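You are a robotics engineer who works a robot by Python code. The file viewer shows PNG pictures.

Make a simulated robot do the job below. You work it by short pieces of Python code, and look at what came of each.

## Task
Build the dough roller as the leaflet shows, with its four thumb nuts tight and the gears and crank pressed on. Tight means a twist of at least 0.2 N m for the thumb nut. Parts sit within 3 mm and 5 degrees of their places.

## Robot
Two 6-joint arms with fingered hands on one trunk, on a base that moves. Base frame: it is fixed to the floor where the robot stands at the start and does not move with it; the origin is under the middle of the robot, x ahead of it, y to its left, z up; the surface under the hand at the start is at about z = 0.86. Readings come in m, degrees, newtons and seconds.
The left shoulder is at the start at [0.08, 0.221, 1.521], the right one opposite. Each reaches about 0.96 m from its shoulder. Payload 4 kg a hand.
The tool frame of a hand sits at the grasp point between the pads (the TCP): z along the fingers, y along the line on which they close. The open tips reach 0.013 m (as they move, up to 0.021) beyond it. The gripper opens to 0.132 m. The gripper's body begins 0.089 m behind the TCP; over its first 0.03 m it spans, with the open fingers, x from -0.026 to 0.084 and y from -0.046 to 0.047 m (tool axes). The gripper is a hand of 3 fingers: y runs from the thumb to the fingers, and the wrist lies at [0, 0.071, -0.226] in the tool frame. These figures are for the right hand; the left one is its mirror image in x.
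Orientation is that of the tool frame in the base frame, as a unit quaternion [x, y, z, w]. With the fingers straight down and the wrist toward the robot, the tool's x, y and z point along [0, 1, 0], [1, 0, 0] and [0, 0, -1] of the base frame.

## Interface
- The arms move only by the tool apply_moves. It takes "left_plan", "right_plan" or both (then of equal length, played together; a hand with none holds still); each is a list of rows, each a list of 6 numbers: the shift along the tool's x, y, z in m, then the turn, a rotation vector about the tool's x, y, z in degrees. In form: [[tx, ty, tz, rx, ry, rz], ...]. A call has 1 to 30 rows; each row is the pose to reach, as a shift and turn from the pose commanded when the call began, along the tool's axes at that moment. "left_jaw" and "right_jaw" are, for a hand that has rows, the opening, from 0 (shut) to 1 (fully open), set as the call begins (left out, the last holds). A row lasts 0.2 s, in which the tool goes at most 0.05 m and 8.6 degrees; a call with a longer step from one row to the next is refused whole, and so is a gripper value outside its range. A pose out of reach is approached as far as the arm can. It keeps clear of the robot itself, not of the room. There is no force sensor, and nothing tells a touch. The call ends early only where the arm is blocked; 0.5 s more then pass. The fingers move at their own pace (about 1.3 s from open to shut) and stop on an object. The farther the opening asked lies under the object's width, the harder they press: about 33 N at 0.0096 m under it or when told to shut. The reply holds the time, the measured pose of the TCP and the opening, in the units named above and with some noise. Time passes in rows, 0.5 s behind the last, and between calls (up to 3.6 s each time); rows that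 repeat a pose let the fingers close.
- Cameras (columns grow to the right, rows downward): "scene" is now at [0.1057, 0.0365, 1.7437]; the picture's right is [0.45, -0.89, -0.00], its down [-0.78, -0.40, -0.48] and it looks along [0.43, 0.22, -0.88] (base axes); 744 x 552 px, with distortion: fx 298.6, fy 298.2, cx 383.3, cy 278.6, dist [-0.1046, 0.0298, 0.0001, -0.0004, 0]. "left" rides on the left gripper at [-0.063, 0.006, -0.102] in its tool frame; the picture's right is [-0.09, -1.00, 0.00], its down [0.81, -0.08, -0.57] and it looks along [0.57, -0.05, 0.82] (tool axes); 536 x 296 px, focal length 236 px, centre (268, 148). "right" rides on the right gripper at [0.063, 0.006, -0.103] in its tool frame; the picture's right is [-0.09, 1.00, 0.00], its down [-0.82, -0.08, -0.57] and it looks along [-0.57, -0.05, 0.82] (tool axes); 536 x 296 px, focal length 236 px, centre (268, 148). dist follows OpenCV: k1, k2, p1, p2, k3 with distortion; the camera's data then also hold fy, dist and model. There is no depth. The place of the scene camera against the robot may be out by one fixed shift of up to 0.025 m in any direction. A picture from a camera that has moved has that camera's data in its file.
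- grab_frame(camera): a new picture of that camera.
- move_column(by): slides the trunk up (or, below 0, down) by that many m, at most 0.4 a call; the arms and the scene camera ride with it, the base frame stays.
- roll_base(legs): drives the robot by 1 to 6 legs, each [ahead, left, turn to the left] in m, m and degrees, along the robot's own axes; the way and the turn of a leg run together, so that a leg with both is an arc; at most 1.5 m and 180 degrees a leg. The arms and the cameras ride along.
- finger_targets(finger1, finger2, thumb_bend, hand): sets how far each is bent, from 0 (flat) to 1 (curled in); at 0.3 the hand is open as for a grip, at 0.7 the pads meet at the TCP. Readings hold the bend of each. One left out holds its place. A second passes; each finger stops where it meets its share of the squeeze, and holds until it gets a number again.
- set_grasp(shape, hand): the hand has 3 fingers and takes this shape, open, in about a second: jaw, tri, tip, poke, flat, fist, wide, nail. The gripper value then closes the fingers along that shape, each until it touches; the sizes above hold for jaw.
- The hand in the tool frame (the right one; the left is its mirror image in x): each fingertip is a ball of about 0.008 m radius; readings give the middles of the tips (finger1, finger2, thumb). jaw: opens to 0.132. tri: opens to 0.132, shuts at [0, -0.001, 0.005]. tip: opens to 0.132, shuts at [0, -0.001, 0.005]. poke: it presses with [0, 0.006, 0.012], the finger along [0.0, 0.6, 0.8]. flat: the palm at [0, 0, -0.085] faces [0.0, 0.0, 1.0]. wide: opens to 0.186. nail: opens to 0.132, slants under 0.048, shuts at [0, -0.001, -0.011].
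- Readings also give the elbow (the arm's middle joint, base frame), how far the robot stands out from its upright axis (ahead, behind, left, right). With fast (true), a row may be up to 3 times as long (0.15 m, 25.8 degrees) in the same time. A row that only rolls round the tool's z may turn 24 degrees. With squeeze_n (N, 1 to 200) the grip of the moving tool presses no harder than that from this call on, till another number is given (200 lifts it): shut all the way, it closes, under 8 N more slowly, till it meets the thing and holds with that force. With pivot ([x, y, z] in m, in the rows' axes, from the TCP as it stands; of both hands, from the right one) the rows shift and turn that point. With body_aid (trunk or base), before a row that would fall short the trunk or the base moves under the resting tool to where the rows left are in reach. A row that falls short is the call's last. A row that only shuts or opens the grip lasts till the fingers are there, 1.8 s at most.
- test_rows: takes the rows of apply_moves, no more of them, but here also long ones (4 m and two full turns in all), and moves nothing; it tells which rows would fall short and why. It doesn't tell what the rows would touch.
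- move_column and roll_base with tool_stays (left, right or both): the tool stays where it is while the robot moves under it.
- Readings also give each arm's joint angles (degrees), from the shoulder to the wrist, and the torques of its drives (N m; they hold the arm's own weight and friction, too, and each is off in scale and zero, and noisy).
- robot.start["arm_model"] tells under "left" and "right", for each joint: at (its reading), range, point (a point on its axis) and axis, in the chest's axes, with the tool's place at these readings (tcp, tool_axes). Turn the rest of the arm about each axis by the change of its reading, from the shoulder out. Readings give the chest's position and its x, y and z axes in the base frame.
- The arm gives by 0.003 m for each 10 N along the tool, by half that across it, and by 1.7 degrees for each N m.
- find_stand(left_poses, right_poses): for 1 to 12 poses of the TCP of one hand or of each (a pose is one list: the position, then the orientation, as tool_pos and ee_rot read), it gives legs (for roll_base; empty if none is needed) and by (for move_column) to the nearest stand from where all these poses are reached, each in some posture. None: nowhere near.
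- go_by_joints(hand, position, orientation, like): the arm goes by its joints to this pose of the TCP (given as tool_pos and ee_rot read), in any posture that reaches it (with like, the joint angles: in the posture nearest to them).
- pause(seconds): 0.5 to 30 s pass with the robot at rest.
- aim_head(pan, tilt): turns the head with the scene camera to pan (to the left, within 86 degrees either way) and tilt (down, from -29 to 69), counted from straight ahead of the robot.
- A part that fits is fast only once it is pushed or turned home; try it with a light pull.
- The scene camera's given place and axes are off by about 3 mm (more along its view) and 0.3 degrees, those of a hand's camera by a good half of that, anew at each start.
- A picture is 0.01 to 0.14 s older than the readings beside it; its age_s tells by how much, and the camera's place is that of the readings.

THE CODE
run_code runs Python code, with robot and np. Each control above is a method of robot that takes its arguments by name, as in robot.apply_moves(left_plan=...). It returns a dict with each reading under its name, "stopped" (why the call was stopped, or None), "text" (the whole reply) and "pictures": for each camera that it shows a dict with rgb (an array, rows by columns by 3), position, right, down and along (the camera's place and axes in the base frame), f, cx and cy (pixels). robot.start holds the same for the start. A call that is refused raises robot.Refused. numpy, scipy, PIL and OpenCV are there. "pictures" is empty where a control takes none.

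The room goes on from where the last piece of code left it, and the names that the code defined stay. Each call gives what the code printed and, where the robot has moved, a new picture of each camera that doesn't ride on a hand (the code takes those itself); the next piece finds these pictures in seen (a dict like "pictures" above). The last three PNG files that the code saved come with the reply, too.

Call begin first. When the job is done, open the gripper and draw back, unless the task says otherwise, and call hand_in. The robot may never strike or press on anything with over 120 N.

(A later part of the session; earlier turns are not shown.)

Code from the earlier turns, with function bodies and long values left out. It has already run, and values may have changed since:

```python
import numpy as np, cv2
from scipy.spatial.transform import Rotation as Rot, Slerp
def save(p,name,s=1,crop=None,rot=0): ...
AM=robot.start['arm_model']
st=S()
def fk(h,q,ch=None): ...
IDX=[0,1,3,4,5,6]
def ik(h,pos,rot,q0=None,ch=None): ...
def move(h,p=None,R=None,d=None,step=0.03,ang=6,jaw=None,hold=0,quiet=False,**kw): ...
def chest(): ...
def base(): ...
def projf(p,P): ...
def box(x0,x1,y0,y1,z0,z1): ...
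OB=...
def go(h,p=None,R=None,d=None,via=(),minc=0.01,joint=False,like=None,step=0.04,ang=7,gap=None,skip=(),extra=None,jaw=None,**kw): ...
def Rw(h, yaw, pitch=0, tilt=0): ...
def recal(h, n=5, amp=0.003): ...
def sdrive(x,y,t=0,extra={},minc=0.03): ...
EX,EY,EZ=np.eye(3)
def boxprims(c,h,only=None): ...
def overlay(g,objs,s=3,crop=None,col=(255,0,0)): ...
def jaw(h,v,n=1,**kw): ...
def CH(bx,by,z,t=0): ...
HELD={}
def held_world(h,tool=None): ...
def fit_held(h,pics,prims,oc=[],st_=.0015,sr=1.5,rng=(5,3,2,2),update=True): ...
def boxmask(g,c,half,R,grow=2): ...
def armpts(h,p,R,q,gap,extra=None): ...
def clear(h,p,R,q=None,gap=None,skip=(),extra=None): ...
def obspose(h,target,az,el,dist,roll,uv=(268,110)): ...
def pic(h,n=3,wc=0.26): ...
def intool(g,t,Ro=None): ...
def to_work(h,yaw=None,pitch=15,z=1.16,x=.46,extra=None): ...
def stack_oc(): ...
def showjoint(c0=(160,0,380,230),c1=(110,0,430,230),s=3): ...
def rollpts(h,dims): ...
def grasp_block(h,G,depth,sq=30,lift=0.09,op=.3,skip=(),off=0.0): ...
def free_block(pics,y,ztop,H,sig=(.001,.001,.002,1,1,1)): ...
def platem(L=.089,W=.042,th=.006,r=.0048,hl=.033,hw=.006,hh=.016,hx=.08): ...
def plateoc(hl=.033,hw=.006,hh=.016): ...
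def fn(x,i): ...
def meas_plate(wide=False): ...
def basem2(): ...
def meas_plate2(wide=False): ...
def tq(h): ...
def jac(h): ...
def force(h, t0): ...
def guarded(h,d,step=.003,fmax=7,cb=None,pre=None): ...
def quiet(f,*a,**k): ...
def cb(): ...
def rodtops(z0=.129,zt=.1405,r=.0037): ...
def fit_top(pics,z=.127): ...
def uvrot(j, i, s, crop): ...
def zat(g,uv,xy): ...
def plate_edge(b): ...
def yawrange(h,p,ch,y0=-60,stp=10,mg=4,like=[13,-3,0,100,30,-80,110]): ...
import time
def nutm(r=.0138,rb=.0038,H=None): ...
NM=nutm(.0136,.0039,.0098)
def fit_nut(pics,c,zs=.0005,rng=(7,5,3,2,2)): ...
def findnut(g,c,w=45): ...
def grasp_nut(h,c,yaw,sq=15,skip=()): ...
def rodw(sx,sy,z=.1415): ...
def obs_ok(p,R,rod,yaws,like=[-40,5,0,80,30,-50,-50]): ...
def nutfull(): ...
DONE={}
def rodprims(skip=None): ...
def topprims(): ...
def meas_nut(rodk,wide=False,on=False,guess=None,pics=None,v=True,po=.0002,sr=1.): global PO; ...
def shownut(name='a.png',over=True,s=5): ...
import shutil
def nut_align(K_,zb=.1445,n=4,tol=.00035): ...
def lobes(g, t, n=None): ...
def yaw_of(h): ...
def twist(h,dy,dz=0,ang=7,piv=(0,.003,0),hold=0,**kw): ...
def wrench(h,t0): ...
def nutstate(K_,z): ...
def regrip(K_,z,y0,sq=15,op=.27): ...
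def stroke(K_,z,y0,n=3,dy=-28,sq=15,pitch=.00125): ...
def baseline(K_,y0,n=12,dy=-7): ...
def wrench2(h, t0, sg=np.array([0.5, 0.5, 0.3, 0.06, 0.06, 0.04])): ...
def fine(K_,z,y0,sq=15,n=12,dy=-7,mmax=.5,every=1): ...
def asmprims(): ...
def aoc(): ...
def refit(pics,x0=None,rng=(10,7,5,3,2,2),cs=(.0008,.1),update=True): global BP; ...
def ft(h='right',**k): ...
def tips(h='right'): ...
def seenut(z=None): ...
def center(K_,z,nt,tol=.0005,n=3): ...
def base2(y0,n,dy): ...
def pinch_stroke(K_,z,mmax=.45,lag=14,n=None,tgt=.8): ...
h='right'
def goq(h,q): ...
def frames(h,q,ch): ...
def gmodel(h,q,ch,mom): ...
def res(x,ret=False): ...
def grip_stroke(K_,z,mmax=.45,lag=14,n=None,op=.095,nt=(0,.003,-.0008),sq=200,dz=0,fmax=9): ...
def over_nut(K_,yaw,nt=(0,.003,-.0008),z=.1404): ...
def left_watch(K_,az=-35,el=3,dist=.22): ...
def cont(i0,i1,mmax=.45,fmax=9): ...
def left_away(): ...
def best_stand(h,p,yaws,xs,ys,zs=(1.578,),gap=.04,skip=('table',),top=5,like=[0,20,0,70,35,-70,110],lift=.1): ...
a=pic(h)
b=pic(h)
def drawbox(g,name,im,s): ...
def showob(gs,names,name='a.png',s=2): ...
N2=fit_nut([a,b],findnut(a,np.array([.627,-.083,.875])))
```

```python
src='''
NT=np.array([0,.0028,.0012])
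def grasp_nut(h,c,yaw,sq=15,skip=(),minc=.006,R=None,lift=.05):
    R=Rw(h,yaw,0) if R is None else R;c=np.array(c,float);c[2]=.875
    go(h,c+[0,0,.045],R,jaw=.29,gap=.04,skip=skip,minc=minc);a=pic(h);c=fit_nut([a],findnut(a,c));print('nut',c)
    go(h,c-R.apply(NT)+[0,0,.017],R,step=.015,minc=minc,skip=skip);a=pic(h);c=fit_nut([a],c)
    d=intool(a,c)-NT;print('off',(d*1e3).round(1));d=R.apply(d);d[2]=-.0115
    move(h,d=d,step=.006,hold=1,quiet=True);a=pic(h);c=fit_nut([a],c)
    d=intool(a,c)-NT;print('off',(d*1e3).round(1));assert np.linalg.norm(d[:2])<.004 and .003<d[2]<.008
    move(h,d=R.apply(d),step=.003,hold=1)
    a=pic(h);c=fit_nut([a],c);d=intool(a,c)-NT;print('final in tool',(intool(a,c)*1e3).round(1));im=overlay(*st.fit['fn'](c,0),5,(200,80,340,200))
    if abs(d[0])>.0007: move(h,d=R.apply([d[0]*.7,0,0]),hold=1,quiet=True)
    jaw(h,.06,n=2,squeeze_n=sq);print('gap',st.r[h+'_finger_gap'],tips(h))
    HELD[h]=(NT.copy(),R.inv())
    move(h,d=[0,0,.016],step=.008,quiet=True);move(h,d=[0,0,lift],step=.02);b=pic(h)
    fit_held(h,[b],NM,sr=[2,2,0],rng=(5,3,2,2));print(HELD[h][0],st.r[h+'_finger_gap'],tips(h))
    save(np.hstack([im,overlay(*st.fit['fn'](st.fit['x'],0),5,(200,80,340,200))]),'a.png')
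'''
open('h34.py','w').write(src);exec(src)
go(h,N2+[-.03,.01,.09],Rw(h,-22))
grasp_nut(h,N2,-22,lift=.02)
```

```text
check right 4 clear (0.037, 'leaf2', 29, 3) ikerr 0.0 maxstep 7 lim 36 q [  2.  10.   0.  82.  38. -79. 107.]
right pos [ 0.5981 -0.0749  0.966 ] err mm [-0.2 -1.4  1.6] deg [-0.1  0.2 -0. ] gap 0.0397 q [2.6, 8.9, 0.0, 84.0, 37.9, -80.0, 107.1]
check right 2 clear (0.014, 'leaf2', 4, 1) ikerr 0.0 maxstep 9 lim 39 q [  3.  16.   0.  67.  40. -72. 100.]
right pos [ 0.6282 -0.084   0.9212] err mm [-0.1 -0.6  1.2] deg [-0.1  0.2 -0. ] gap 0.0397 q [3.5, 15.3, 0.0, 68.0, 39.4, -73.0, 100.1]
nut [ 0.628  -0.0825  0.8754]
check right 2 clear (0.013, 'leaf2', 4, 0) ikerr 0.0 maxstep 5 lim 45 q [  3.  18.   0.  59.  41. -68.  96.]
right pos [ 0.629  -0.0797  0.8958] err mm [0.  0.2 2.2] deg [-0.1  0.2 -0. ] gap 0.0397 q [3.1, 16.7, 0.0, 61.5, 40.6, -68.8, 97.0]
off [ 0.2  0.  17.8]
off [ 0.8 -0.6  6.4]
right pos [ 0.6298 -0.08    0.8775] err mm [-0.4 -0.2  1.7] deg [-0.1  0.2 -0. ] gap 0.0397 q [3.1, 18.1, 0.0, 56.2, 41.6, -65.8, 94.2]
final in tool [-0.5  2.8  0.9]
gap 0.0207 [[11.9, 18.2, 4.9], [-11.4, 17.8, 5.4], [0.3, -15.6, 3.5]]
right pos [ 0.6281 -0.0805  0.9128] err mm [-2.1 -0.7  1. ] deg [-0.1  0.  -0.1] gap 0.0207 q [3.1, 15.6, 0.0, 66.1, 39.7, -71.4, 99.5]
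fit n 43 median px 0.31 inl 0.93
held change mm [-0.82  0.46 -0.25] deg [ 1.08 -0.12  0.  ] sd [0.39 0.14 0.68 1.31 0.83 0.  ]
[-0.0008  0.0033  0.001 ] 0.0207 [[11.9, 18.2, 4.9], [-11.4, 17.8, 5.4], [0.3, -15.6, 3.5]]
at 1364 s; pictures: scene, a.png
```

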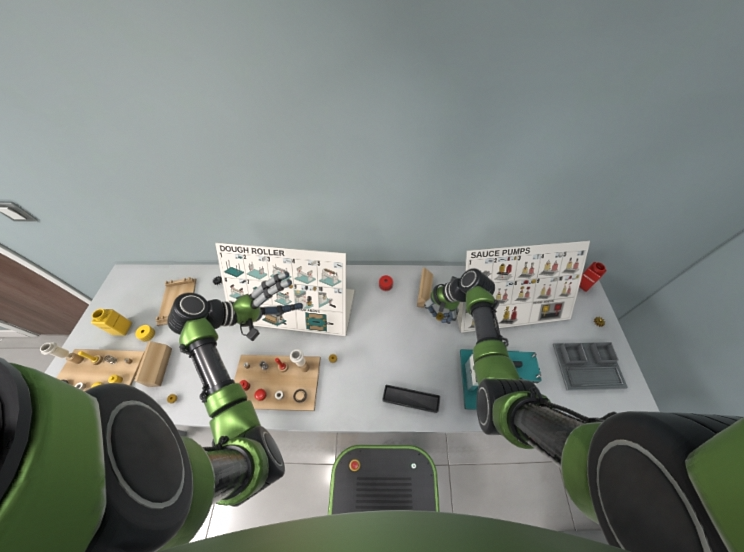

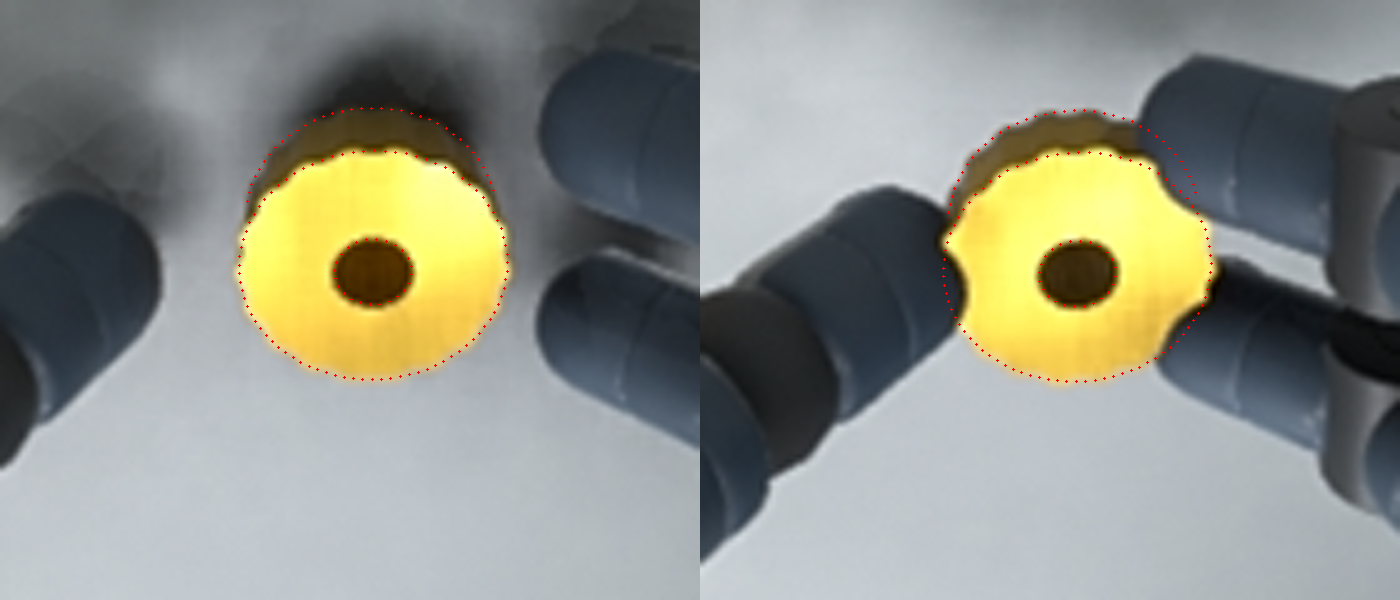

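```python
go(h,[.53,-.06,1.12],Rw(h,-22,0),via=[(st.cmd[h][0]+[-.03,.015,.03],st.cmd[h][1])],minc=.008)
sdrive(-.11,-.08)
def find_obs(K_,yaws,azs=(-10,-20,-30,-45),els=(5,12),ds=(.22,.25,.28,.31),vs=(60,100)):
    out=[];rod=rodw(*K_);RR=[]
    for y in yaws:
        Rr=Rw('right',y);qr,_=ik('right',rod,Rr,[0,10,0,90,30,-80,110]);RR.append(armpts('right',rod,Rr,qr,.04))
    X=np.vstack([a[0] for a in RR]);r=np.concatenate([a[1] for a in RR])
    for az in azs:
      for el in els:
        for v in vs:
          for d in ds:
            p,R=obspose('left',rod,az,el,d,90,uv=(268,v));q,e=ik('left',p,R,[-30,0,0,85,35,-45,-60])
            if e>1 or q[1]<-20 or q[5]>-15: continue
            X2,r2=armpts('left',p,R,q,.132);w=(np.linalg.norm(X[:,None]-X2[None],axis=2)-r[:,None]-r2[None]).min();c=clear('left',p,R,q,.132,skip=('other',))
            if w>.025 and c[0]>.02: out.append((d,az,el,v,round(float(w),3),c,q.round(0).astype(int).tolist()));break
    for o in sorted(out)[:8]:print(o)
for k in((1,-1),(-1,-1),(1,1)):
    yr=yawrange('right',rodw(*k,.145),chest(),y0=-30,stp=4);print(k,yr);find_obs(k,np.linspace(*yr[0],5))
```

```text
check right 7 clear (0.026, 'leaf2', 29, 0) ikerr 0.0 maxstep 9 lim 15 q [   1.    3.    0.  117.   37. -100.  125.]
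right pos [ 0.5278 -0.0599  1.1214] err mm [-2.2  0.1  1.4] deg [-0.1  0.  -0. ] gap 0.0196 q [0.8, 2.9, 0.0, 118.1, 37.5, -101.2, 125.4]
drive clear (0.084, 'rpump', 18, 'left')
base [-0.111  -0.0744 -0.1   ]
(1, -1) ([10, -82], [5, 6, 0, 77, 9, -109, 78], [12, 20, 0, 97, 41, -63, 166])
(0.25, -20, 12, 100, 0.042, (0.023, 'rods', 18), [-38, -6, 0, 93, 16, -50, -22])
(0.25, -10, 5, 100, 0.058, (0.03, 'rods', 18), [-50, -6, 0, 88, -8, -36, 8])
(0.25, -10, 12, 100, 0.043, (0.037, 'rods', 18), [-48, -6, 0, 93, -1, -47, 4])
(0.28, -30, 5, 100, 0.081, (0.023, 'rods', 18), [-28, -8, 0, 90, 34, -47, -54])
(0.28, -30, 12, 100, 0.064, (0.028, 'rods', 18), [-28, -7, 0, 95, 28, -59, -45])
(0.28, -20, 5, 100, 0.082, (0.042, 'rods', 18), [-40, -11, 0, 93, 16, -37, -25])
(0.28, -20, 12, 60, 0.075, (0.023, 'rods', 18), [-31, -10, 0, 98, 21, -53, -31])
(0.28, -10, 5, 60, 0.09, (0.039, 'rods', 18), [-45, -13, 0, 94, -2, -35, -1])
(-1, -1) ([6, -82], [6, -3, 0, 91, 10, -110, 83], [13, 10, 0, 107, 41, -65, 165])
(0.22, -30, 5, 100, 0.038, (0.038, 'rods', 18), [-35, -7, 0, 88, 30, -43, -46])
(0.22, -30, 12, 100, 0.028, (0.044, 'rods', 18), [-35, -6, 0, 92, 25, -54, -39])
(0.22, -20, 5, 60, 0.044, (0.031, 'rods', 18), [-39, -9, 0, 90, 17, -37, -27])
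(0.22, -20, 5, 100, 0.04, (0.051, 'rods', 18), [-45, -9, 0, 90, 10, -36, -17])
(0.22, -20, 12, 60, 0.034, (0.038, 'rods', 18), [-38, -9, 0, 95, 17, -49, -23])
(0.22, -20, 12, 100, 0.027, (0.058, 'rods', 18), [-44, -8, 0, 95, 12, -48, -15])
(0.22, -10, 5, 60, 0.048, (0.047, 'rods', 18), [-49, -10, 0, 91, -8, -35, 8])
(0.22, -10, 5, 100, 0.036, (0.062, 'rods', 18), [-55, -8, 0, 89, -15, -37, 17])
(1, 1) ([34, -62], [-13, 9, 0, 70, 11, -110, 72], [-7, 25, 0, 92, 40, -63, 163])
(0.22, -45, 5, 60, 0.039, (0.059, 'drip', 18), [2, 12, 0, 66, 47, -75, -95])
(0.22, -45, 5, 100, 0.031, (0.057, 'drip', 18), [0, 7, 0, 73, 47, -74, -93])
(0.22, -45, 12, 60, 0.034, (0.068, 'drip', 18), [1, 12, 0, 71, 41, -81, -87])
(0.22, -30, 5, 60, 0.039, (0.056, 'drip', 18), [-1, -2, 0, 83, 45, -63, -80])
(0.22, -30, 5, 100, 0.03, (0.054, 'rods', 18), [-5, -6, 0, 86, 44, -61, -76])
(0.22, -30, 12, 60, 0.034, (0.067, 'drip', 18), [-2, -1, 0, 87, 38, -71, -70])
(0.22, -20, 5, 60, 0.039, (0.056, 'drip', 18), [-7, -9, 0, 90, 41, -53, -67])
(0.22, -20, 5, 100, 0.031, (0.042, 'rods', 18), [-12, -12, 0, 92, 38, -49, -61])
at 1368 s; pictures: scene
```

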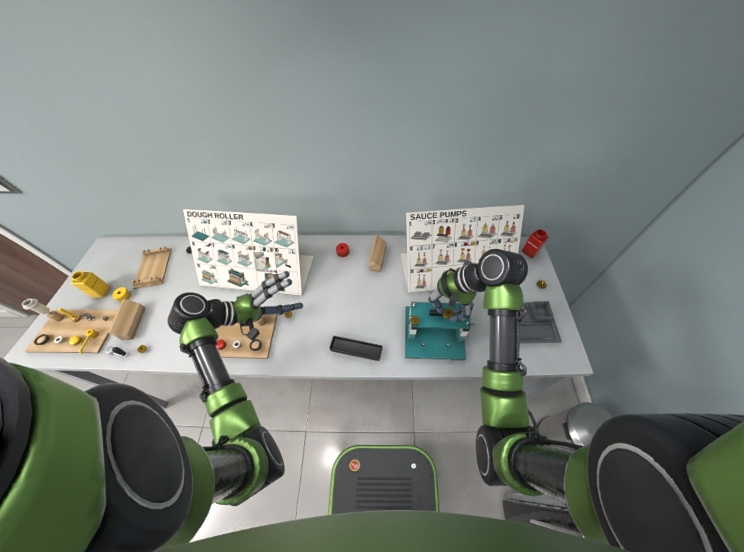

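```python
def left_watch(K_,az=-35,el=3,dist=.22,v=60):
    p,R=obspose('left',rodw(*K_),az,el,dist,90,uv=(268,v))
    far=np.linalg.norm(st.cmd['left'][0]-p)>.15
    go('left',p,R,via=[(p+[-.02,.05,.08],R)] if far else []);recal('left',3)
K_=(1,-1)
go(h,rodw(*K_,.185),Rw(h,0));recal(h,3)
left_watch(K_,-20,5,.26,100)
a=pic(h);b=pic('left');a['mask']=boxmask(a,*[held_world(h,a['tool'])[0]-[0,0,.008],np.array([.015,.015,.009]),Rot.identity()])
x=refit([a,b]);showjoint((60,0,480,296),(100,0,500,296),2);shutil.copy('a.png','b.png')
bot=nut_align(K_)
```

```text
check right 4 clear (0.026, 'rods', 18, 3) ikerr 0.0 maxstep 9 lim 7 q [  11.   19.    0.   86.   42. -108.   91.]
right pos [ 0.4531 -0.3258  1.058 ] err mm [ 0.1 -1.8 -1.8] deg [0.  0.2 0.1] gap 0.0196 q [11.7, 18.0, 0.0, 87.2, 41.8, -109.2, 91.1]
recal right 6 [-0.45 -1.45 -1.46] [-0.06  0.14  0.02]
check left 13 clear (0.025, 'rods', 18, 12) ikerr 0.0 maxstep 11 lim 17 q [-39.  -8.   0.  90.  16. -38. -26.]
left pos [ 0.3418 -0.2376  1.0278] err mm [-0.2 -1.9  0. ] deg [-0.4 -0.2 -0.2] gap 0.1316 q [-39.5, -8.4, 0.0, 90.1, 16.4, -37.3, -26.0]
recal left 6 [ 0.5  -1.23  0.49] [-0.19  0.02 -0.26]
fit n 396 median px 0.21 inl 0.82
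base [ 0.4252 -0.2422  0.8749  0.04    0.1    -1.9365] moved [-0.5  0.6  0.3] [[0.3, 0.0, 0.9], [-0.3, -0.0, -0.1]]
top [ -1.49  -4.51 182.65] bot [ -1.55  -4.23 166.65] tilt [ 0.2 -1. ] PO [-0.5  -0.35  0.09] cams [[0.1, -0.1, 0.8], [0.3, -0.2, -0.2]] inl 0.75
top [ -0.83   0.68 160.75] bot [ -0.91   0.84 144.75] tilt [ 0.3 -0.6] PO [-0.51 -0.4   0.08] cams [[0.0, 0.3, 1.0], [0.3, -0.4, -0.3]] inl 0.77
top [  0.22   0.25 160.8 ] bot [  0.12   0.44 144.8 ] tilt [ 0.4 -0.7] PO [-0.51 -0.4   0.09] cams [[0.3, -0.0, 1.0], [0.2, -0.4, -0.3]] inl 0.78
top [  0.26   0.13 160.84] bot [  0.18   0.3  144.84] tilt [ 0.3 -0.6] PO [-0.52 -0.43  0.08] cams [[0.4, 0.1, 1.1], [0.3, -0.3, -0.3]] inl 0.79
at 1379 s; pictures: scene, b.png, a.png
```

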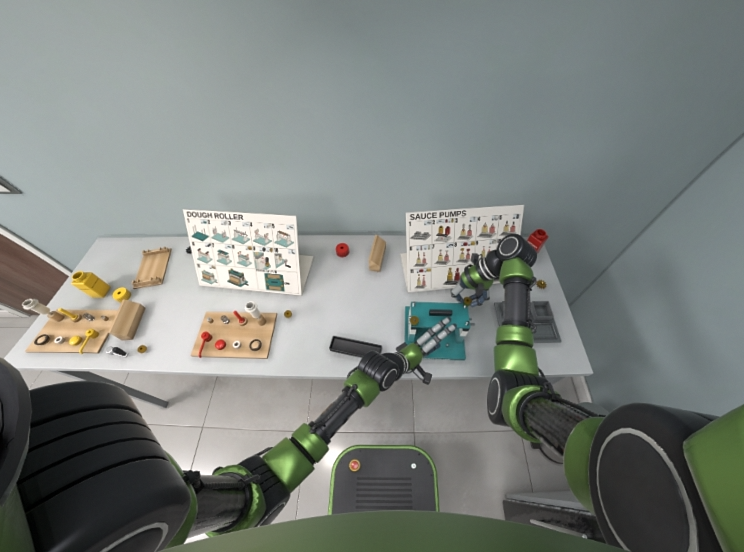

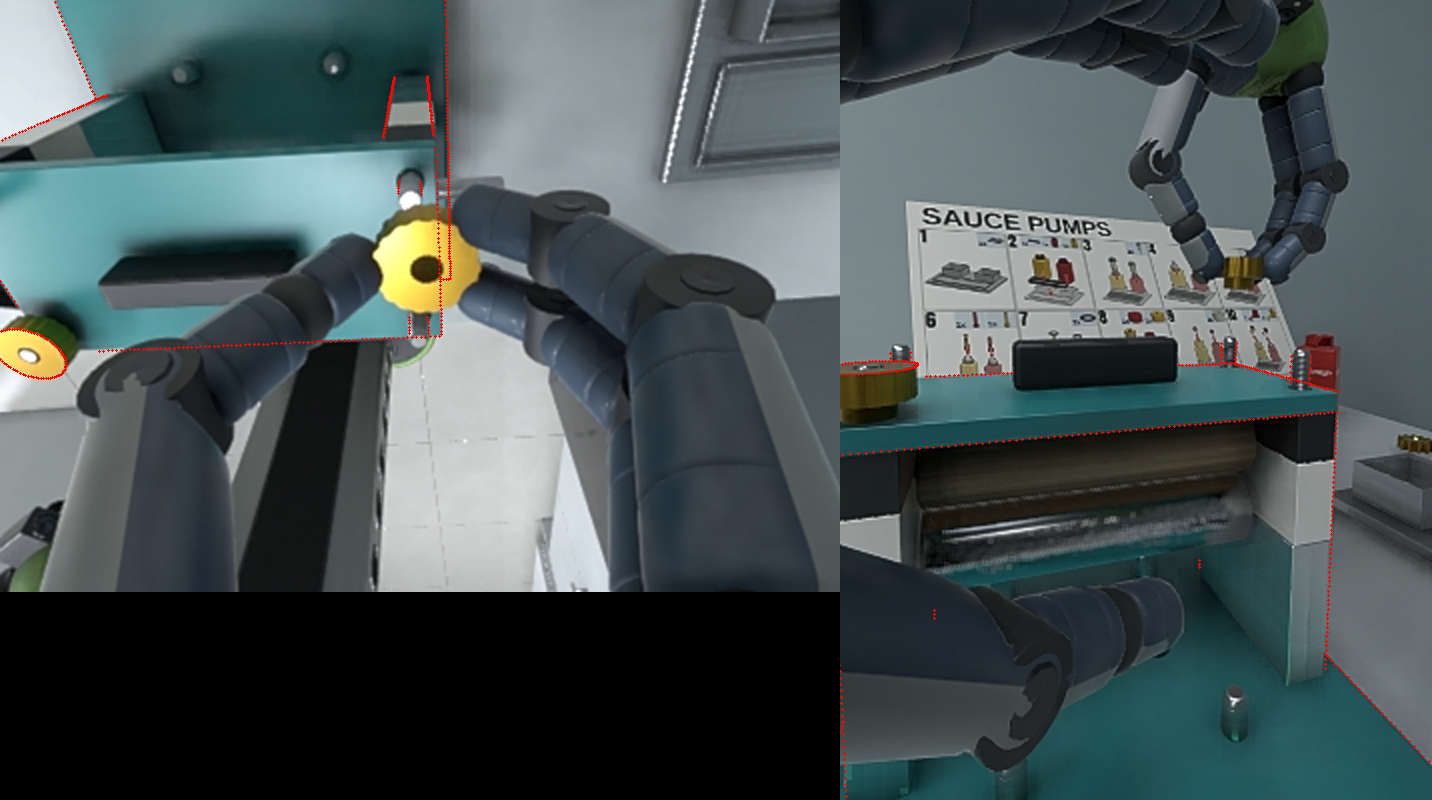

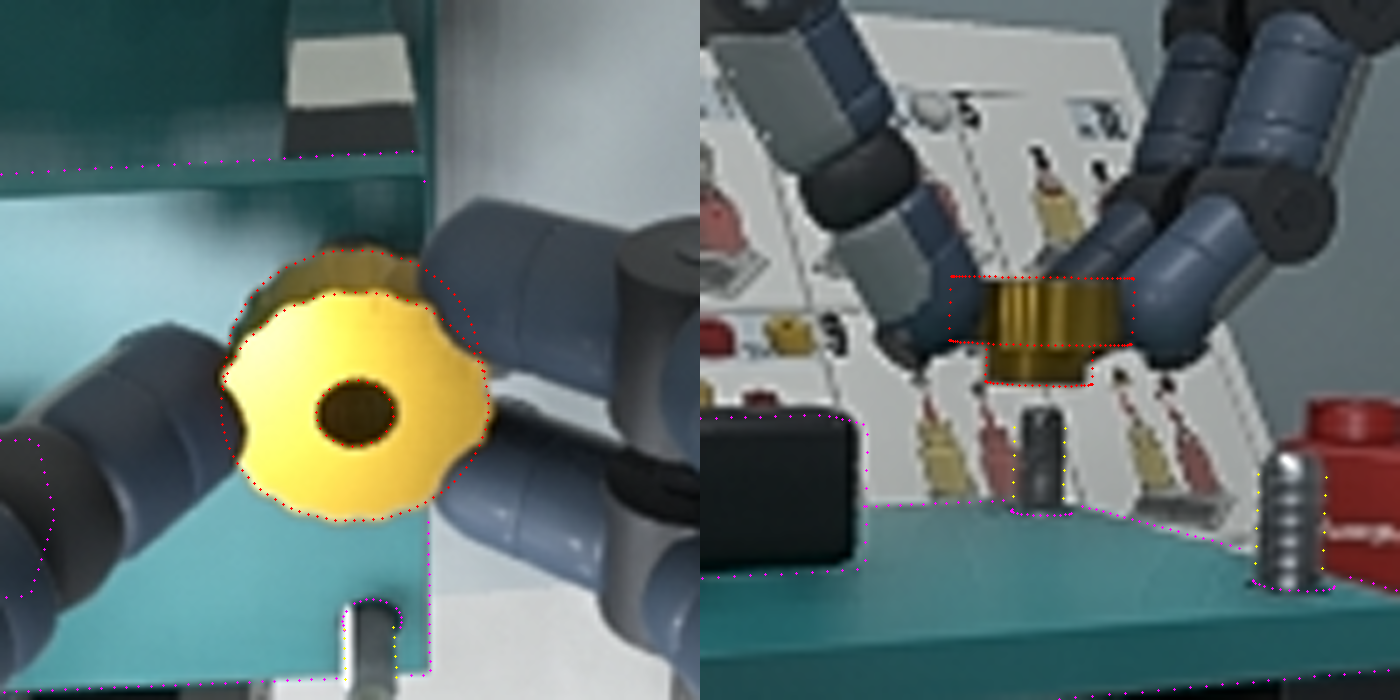

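```python
move(h,d=[-.0004,-.0002,0],quiet=True)
r=guarded(h,[0,0,-.021],.0015,3.5)
t,Ro,top,bot=meas_nut(K_,wide=True);shownut('b.png',False)
if top[2]<.145:
    z,it,lb=nutstate(K_,top[2]);st.nt=np.array([it[0],it[1],0])
    for i in range(3): twist(h,-26,-.0001,ang=6,piv=st.nt);z,it,lb=nutstate(K_,z)
    shownut('a.png',False)
```

```text
1.5 mm  F [-0. -0. -0.] lag 1.1 gap 0.0196 
    3.0 mm  F [ 0.2 -0.5 -1.1] lag 0.2 gap 0.0196 
    4.5 mm  F [ 0.   0.4 -0.5] lag -0.4 gap 0.0196 
    6.0 mm  F [-0.2 -0.2 -0.2] lag 1.0 gap 0.0196 
    7.5 mm  F [ 0.5  0.2 -1.3] lag 0.8 gap 0.0196 
    9.0 mm  F [ 0.  -0.2  0.1] lag 0.8 gap 0.0195 
   10.5 mm  F [-0.1  0.5 -0.7] lag 0.7 gap 0.0195 
   12.0 mm  F [ 0.1 -0.2 -0. ] lag 0.4 gap 0.0195 
   13.5 mm  F [-0.2 -0.2 -0.7] lag 0.3 gap 0.0195 
   15.0 mm  F [-0.7  0.3 -2.6] lag -0.8 gap 0.0194 
   16.5 mm  F [-0.3 -0.5  0.3] lag 0.4 gap 0.0194 
   18.0 mm  F [-0.7  1.   3.1] lag 1.9 gap 0.0202 
   19.5 mm  F [-1.   0.4  5.6] lag 3.1 gap 0.02 
top [  2.1   -0.32 143.88] bot [  1.87  -0.2  127.88] tilt [ 0.8 -0.4] PO [-0.75 -0.44  0.1 ] cams [[2.0, 0.3, 1.4], [0.3, -0.1, 0.1]] inl 0.76
yaw 0 top [  2.17  -0.23 144.  ] in tool [-0.9  1.2  0.3] lobes (18.0, 6.2, 0.15) gap 0.02
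yaw -26 top [ -0.79   0.12 144.47] in tool [-1.   1.7 -0.4] lobes (18.0, 2.2, 0.17) gap 0.0206
yaw -52 top [ -0.97  -1.17 144.28] in tool [-1.2  2.   0.1] lobes (18.0, -4.0, 0.14) gap 0.0207
yaw -78 top [ -1.23   0.39 144.64] in tool [-0.1  2.2 -1.6] lobes (18.0, 9.8, 0.15) gap 0.0207
at 1392 s; pictures: scene, b.png, a.png
```

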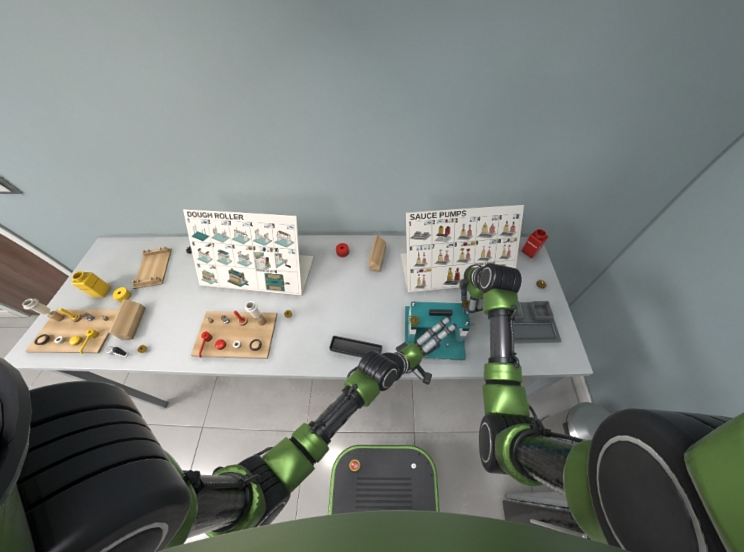

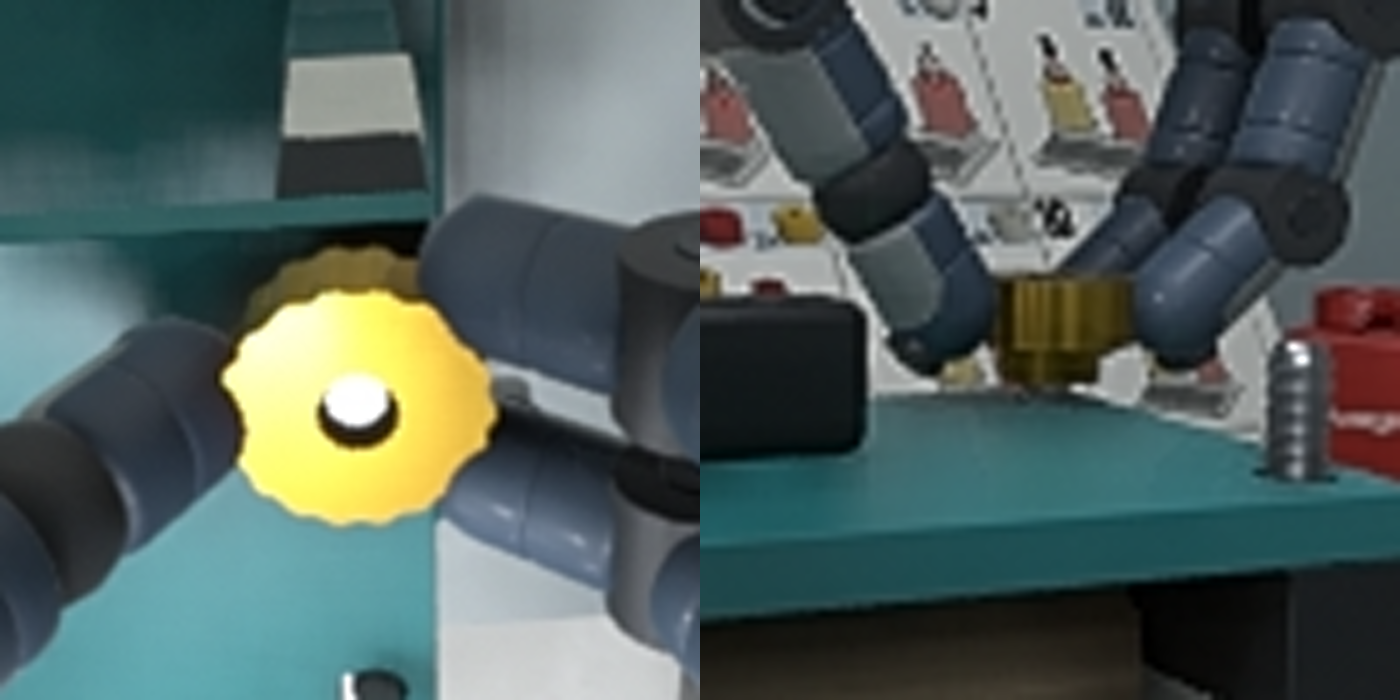

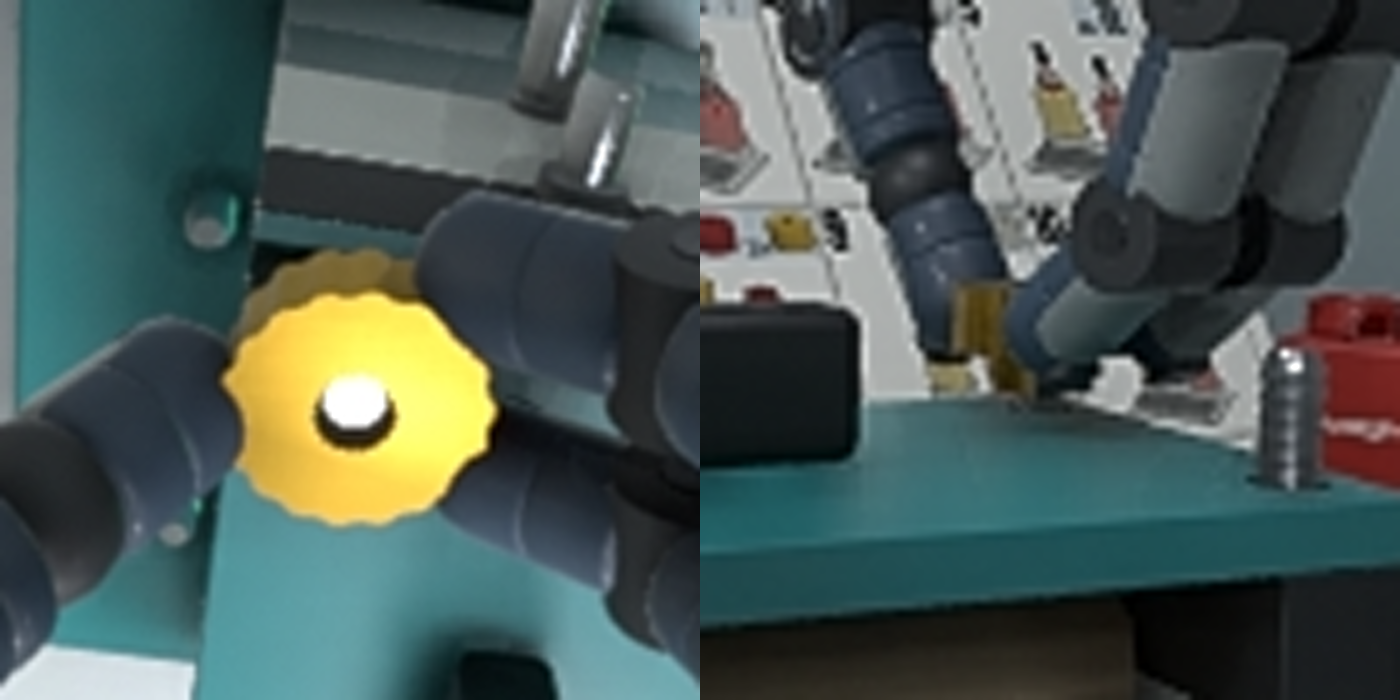

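```python
src='''
def topprims():
    P=[p for p in boxprims([0,0,-.004],[.089,.042,.004]) if abs(p[1][2]-p[2][2])<1e-9]
    return P+[('circ',[a*.08,b*.03,0],EZ,.0046) for a in(-1,1) for b in(-1,1)]+[('sil',)+p[1:] for p in boxprims([0,0,.009],[.0340,.0067,.009])]
def rundown(K_,z,y0,dy=-84,zstop=.1409,nmax=14,tmax=400):
    h='right';t_=time.time();nt=np.array([0,.003,.0005]);st.nt=nt
    for k in range(nmax):
        jaw(h,.27);twist(h,y0-yaw_of(h),ang=10,piv=nt);z=center(K_,z,nt,n=2,tol=.0006)
        if z<zstop or time.time()-t_>tmax: break
        it,ph,c,g=seenut(z);jaw(h,.06,n=2,squeeze_n=17);twist(h,dy,.00125*dy/360,ang=7,piv=nt);it,p2,c,g=seenut(z)
        print('  stroke',k,'z %.2f'%(z*1e3),'slip mod 20: %.1f'%((p2-ph-dy+10)%20-10),(it*1e3).round(1),np.array(tips())[:,1]);z-=.0003
    return z
'''
open('h35.py','w').write(src);exec(src)
z=rundown(K_,.144,6);shownut('a.png')
```

```text
yaw 6 top [ -0.76  -0.2  144.24] in tool [ 1.   1.8 -2.3] lobes (18.0, 10.0, 0.19) gap 0.037
yaw 6 top [ -0.73  -0.26 144.29] in tool [-0.1  2.7 -0.1] lobes (18.0, -9.7, 0.19) gap 0.037
  stroke 0 z 144.29 slip mod 20: 1.0 [ 1.2  2.7 -0.6] [ 17.9  16.3 -17.1]
yaw 6 top [ -0.67  -0.32 144.13] in tool [-0.7  3.6  0.7] lobes (18.0, 7.3, 0.22) gap 0.0354
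yaw 6 top [ -0.7   -0.32 144.14] in tool [0.8 3.2 0.2] lobes (18.0, 7.4, 0.19) gap 0.0354
  stroke 1 z 144.14 slip mod 20: -1.3 [ 0.9  3.1 -0.6] [ 17.7  17.4 -17. ]
yaw 6 top [ -0.65  -0.3  143.81] in tool [0.5 3.1 0.4] lobes (18.0, 2.1, 0.21) gap 0.0354
yaw 6 top [ -0.7   -0.25 143.73] in tool [-0.1  2.6  0.8] lobes (18.0, 2.1, 0.21) gap 0.0354
  stroke 2 z 143.73 slip mod 20: 6.5 [ 0.4  2.7 -0.4] [ 17.9  16.9 -17.7]
yaw 6 top [ -0.64  -0.35 143.49] in tool [-0.   3.1  0.8] lobes (18.0, 4.9, 0.18) gap 0.0343
yaw 6 top [ -0.68  -0.33 143.53] in tool [0.1 3.1 0.9] lobes (18.0, 5.0, 0.2) gap 0.0343
  stroke 3 z 143.53 slip mod 20: 1.7 [ 0.8  2.8 -0.7] [ 17.9  17.2 -16.6]
yaw 6 top [ -0.74  -0.33 143.19] in tool [-0.1  2.  -0.2] lobes (18.0, 2.9, 0.2) gap 0.035
yaw 6 top [ -0.71  -0.28 143.15] in tool [-0.7  3.7  1.3] lobes (18.0, 3.4, 0.21) gap 0.035
  stroke 4 z 143.15 slip mod 20: 1.3 [ 1.3  2.4 -0.7] [ 17.9  16.1 -17.8]
yaw 6 top [ -0.73  -0.27 142.8 ] in tool [1.1 2.8 0.2] lobes (18.0, -0.2, 0.21) gap 0.0363
yaw 6 top [ -0.73  -0.36 142.85] in tool [-0.1  3.4  0.1] lobes (18.0, -0.0, 0.2) gap 0.0363
  stroke 5 z 142.85 slip mod 20: 2.8 [ 0.3  2.8 -0.7] [ 18.1  17.2 -17.4]
yaw 6 top [ -0.74  -0.33 142.64] in tool [-0.8  3.4  0.2] lobes (18.0, -1.3, 0.2) gap 0.0365
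yaw 6 top [ -0.69  -0.29 142.65] in tool [0.2 2.9 0.4] lobes (18.0, -1.5, 0.21) gap 0.0365
  stroke 6 z 142.65 slip mod 20: 3.5 [ 0.6  2.5 -0.8] [ 17.1  16.6 -17. ]
yaw 6 top [ -0.68  -0.27 142.36] in tool [0.6 2.4 0.5] lobes (18.0, -2.1, 0.21) gap 0.0371
yaw 6 top [ -0.65  -0.28 142.4 ] in tool [0.5 2.3 0.7] lobes (18.0, -2.1, 0.21) gap 0.0371
  stroke 7 z 142.40 slip mod 20: 0.5 [ 0.2  2.9 -0.7] [ 16.3  16.6 -17.2]
yaw 6 top [ -0.64  -0.28 142.1 ] in tool [-0.7  4.   0.6] lobes (18.0, -6.6, 0.19) gap 0.0361
yaw 6 top [ -0.67  -0.22 142.14] in tool [-0.6  2.3  0.8] lobes (18.0, -5.6, 0.2) gap 0.0361
  stroke 8 z 142.14 slip mod 20: -0.6 [ 1.3  2.5 -0.5] [ 17.9  16.5 -16.6]
yaw 6 top [ -0.67  -0.24 141.85] in tool [0.7 3.6 0.3] lobes (18.0, 9.9, 0.2) gap 0.0349
yaw 6 top [ -0.66  -0.22 141.79] in tool [0.1 2.9 0.4] lobes (18.0, 9.6, 0.17) gap 0.0349
  stroke 9 z 141.79 slip mod 20: 3.0 [ 0.3  2.7 -0.7] [ 17.5  16.9 -16.7]
yaw 6 top [ -0.62  -0.32 141.58] in tool [0.3 2.7 0.2] lobes (18.0, 9.0, 0.18) gap 0.0353
yaw 6 top [ -0.62  -0.32 141.59] in tool [-0.   2.9  0.1] lobes (18.0, 8.6, 0.19) gap 0.0353
  stroke 10 z 141.59 slip mod 20: 3.3 [ 0.5  2.9 -0.2] [ 18.8  16.5 -16.2]
yaw 6 top [ -0.49  -0.19 141.38] in tool [-0.2  3.6  0.4] lobes (18.0, 7.8, 0.22) gap 0.0361
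yaw 6 top [ -0.43  -0.23 141.4 ] in tool [0.2 2.4 0.6] lobes (18.0, 8.4, 0.19) gap 0.0361
  stroke 11 z 141.40 slip mod 20: 4.5 [ 0.8  2.9 -0.1] [ 18.5  16.6 -15.9]
yaw 6 top [ -0.41  -0.18 141.23] in tool [-0.6  3.   1.4] lobes (18.0, -9.8, 0.19) gap 0.0356
yaw 6 top [ -0.33  -0.17 141.23] in tool [ 0.2  3.  -0.3] lobes (18.0, 9.9, 0.19) gap 0.0356
  stroke 12 z 141.23 slip mod 20: 7.5 [ 0.5  3.5 -0.6] [ 17.1  18.1 -17.4]
yaw 6 top [ -0.32  -0.26 141.06] in tool [-0.2  3.6 -0. ] lobes (18.0, -6.3, 0.19) gap 0.0347
yaw 6 top [ -0.34  -0.36 141.08] in tool [0.6 2.9 0.4] lobes (18.0, -5.8, 0.23) gap 0.0347
  stroke 13 z 141.08 slip mod 20: -5.2 [-3.7  3.8  0.5] [ 12.8  20.1 -16.1]
at 1527 s; pictures: scene, a.png
```

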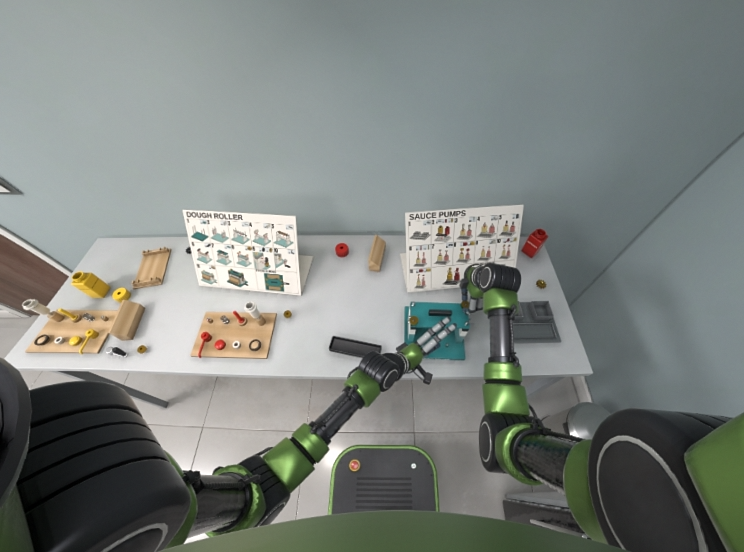

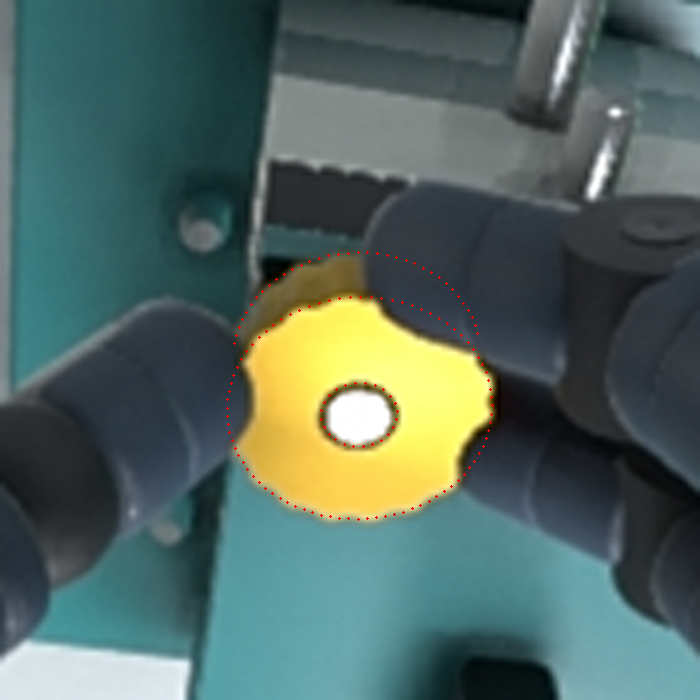

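```python
src='''
def strong(K_,z,mmax=.42,op=.04,nt=(.0004,.003,0.),lag=20):
    h='right';y0,dy,B=st.tb;nt=np.array(nt)
    jaw(h,.27);twist(h,y0-yaw_of(h),ang=10,piv=st.nt);z=quiet(center,K_,z,nt,n=3,tol=.0005)
    it,ph,c,g=seenut(z);ph0=ph;jaw(h,.16,squeeze_n=200);jaw(h,op,n=2);turned=0;L=[];x0=it[0]
    move(h,d=[0,0,-.001],quiet=True)
    for i in range(len(B)):
        twist(h,dy,ang=4,piv=st.nt);w=wrench2(h,B[i]);w1=wrench(h,B[i]);it,p2,c,g=seenut(z)
        turned+=(p2-ph+13)%20-13;ph=p2;L.append((turned,w[5],w1[5],np.hypot(*w[:2]),it[0]*1e3))
        if w[5]>mmax or dy*(i+1)-turned<-lag or np.hypot(*w[:2])>8 or abs(it[0])>.0024: break
    L=np.array(L);print('z %.2f x0 %.1f ph0 %.1f'%(z*1e3,x0*1e3,ph0),'| nut',L[:,0].round(0),'\\n     Mz',L[:,1].round(2),'full',L[:,2].round(2),'Flat %.1f'%L[:,3].max(),'x %.1f'%L[-1,4])
    return z,L
def tighten(K_,z,y0=-10,nmax=12,base=True):
    h='right'
    if base:
        jaw(h,.27);twist(h,y0-yaw_of(h),ang=10,piv=st.nt);z=quiet(center,K_,z,np.array([.0004,.003,0.]),n=2);base2(y0,8,-5)
    stuck=0
    for k in range(nmax):
        z,L=strong(K_,z)
        mv=L[-1,0]<-4;stuck=0 if mv else stuck+1
        if stuck>=2 or (len(L)>2 and np.sort(L[:,1])[-2]>.36): break
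    jaw(h,.3);return z
'''
open('h36.py','w').write(src);exec(src)
z=tighten(K_,.141)
z,it,lb=nutstate(K_,z);shownut('a.png',False)
```

```text
z 141.20 x0 1.0 ph0 5.0 | nut [  1.  -0.  -5. -10. -14. -19. -24. -28.] 
     Mz [0.13 0.23 0.26 0.24 0.32 0.26 0.3  0.29] full [ 0.12  0.14 -0.05 -0.03  0.11  0.11  0.2   0.31] Flat 3.8 x 1.5
z 141.16 x0 1.2 ph0 -1.8 | nut [ -3.   2.  -3.  -6. -11. -15. -20. -27.] 
     Mz [0.06 0.27 0.32 0.34 0.33 0.26 0.36 0.41] full [ 0.16  0.02  0.12  0.18  0.14 -0.01  0.37  0.52] Flat 3.5 x 1.5
z 141.09 x0 0.8 ph0 -7.6 | nut [-1. -3. -1. -2. -2.] 
     Mz [ 0.11  0.35 -0.02  0.05  0.07] full [0.02 0.2  0.04 0.17 0.23] Flat 5.8 x -1.8
z 141.12 x0 1.1 ph0 -7.9 | nut [-1. -4. -8.] 
     Mz [0.22 0.37 0.42] full [0.21 0.31 0.26] Flat 3.8 x 1.6
yaw -25 top [ -0.45  -0.25 141.1 ] in tool [ 0.7  3.3 -1.1] lobes (18.0, 8.3, 0.2) gap 0.0402
at 1583 s; pictures: scene, a.png
```

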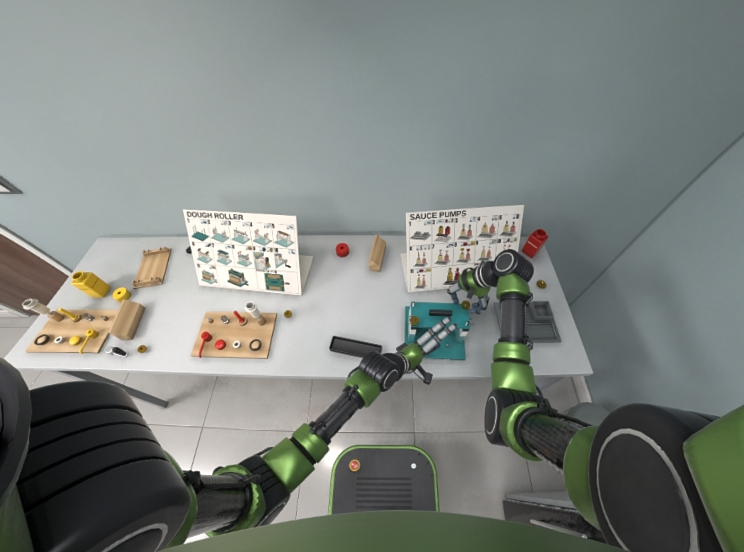

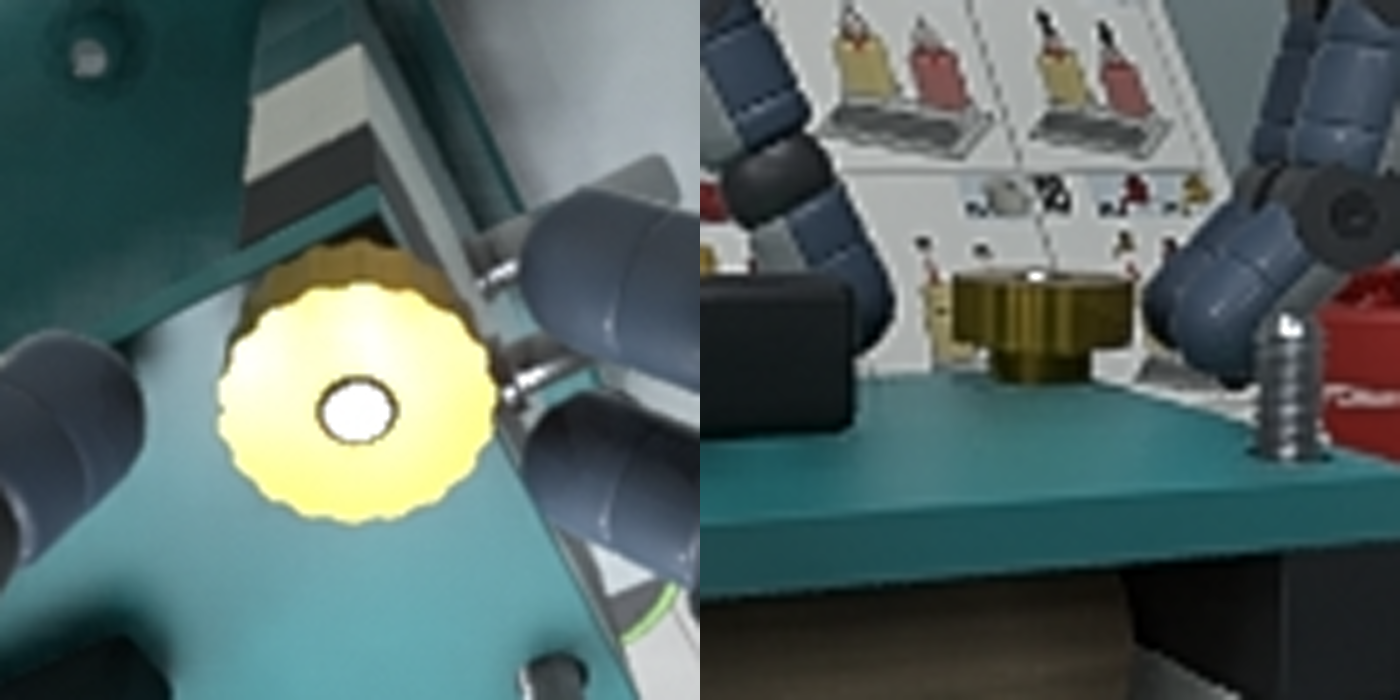

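```python
DONE[K_]=.1408
move(h,d=[0,0,.03],step=.01,quiet=True);move(h,d=[0,0,.05])
left_away()
go(h,[.38,-.28,1.15],Rw(h,-30,10))
sdrive(-.06,.48)
go(h,[.50,.22,1.10],Rw(h,-30,15));recal(h,3);a=pic(h)
go(h,[.48,.20,1.0],Rw(h,-60,0));b=pic(h)
showob([a,b],['rpump','rboard'])
N3=fit_nut([a,b],findnut(a,np.array([.49,.27,.875])));print(N3)
```

```text
right pos [ 0.4521 -0.3213  1.0945] err mm [-1.3 -1.2 -0.3] deg [-0.3 -0.  -0.1] gap 0.0394 q [10.6, 14.4, 0.0, 98.4, 38.8, -98.8, 115.3]
check left 12 clear (0.029, 'rods', 18, 3) ikerr 0.0 maxstep 11 lim 13 q [  35.    2.    0.  101.   51. -102.  -91.]
left pos [0.3864 0.1666 1.1713] err mm [-2.7  1.   1.3] deg [ 0.3 -0.1  0. ] gap 0.1316 q [35.3, 0.6, 0.0, 102.5, 51.4, -102.6, -90.6]
check right 3 clear (0.079, 'rods', 9, 0) ikerr 0.0 maxstep 9 lim 17 q [  4.   1.   0. 125.  32. -97. 124.]
right pos [ 0.3804 -0.2796  1.1501] err mm [0.4 0.4 0.1] deg [-0.2 -0.2 -0.2] gap 0.0394 q [3.8, 0.3, 0.0, 125.6, 31.2, -96.4, 124.4]
drive clear (0.08, 'rpump', 18, 'left')
base [-0.0613  0.4742  0.    ]
check right 3 clear (0.11, 'rpump', 18, 2) ikerr 0.0 maxstep 6 lim 22 q [  9.   6.   0. 109.  32. -86. 111.]
right pos [0.5004 0.218  1.1015] err mm [ 0.4 -2.   1.5] deg [-0.   0.3  0. ] gap 0.0394 q [9.8, 5.6, 0.0, 109.7, 32.4, -87.0, 111.4]
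recal right 6 [ 0.34 -1.37  0.23] [-0.09  0.17  0.11]
check right 5 clear (0.094, 'rpump', 19, 2) ikerr 0.0 maxstep 5 lim 32 q [ 12.   5.   0.  95.  27. -70. 135.]
right pos [0.4795 0.2002 1.    ] err mm [-0.5  0.2  0. ] deg [ 0.1 -0.2 -0.2] gap 0.0394 q [12.8, 3.8, 0.0, 95.9, 27.8, -70.0, 134.7]
Traceback (most recent call last):
  File "code154", line 9, in <module>
    N3=fit_nut([a,b],findnut(a,np.array([.49,.27,.875])));print(N3)
                     ~~~~~~~^^^^^^^^^^^^^^^^^^^^^^^^^^^^
AssertionError
at 1598 s; pictures: scene, a.png
```

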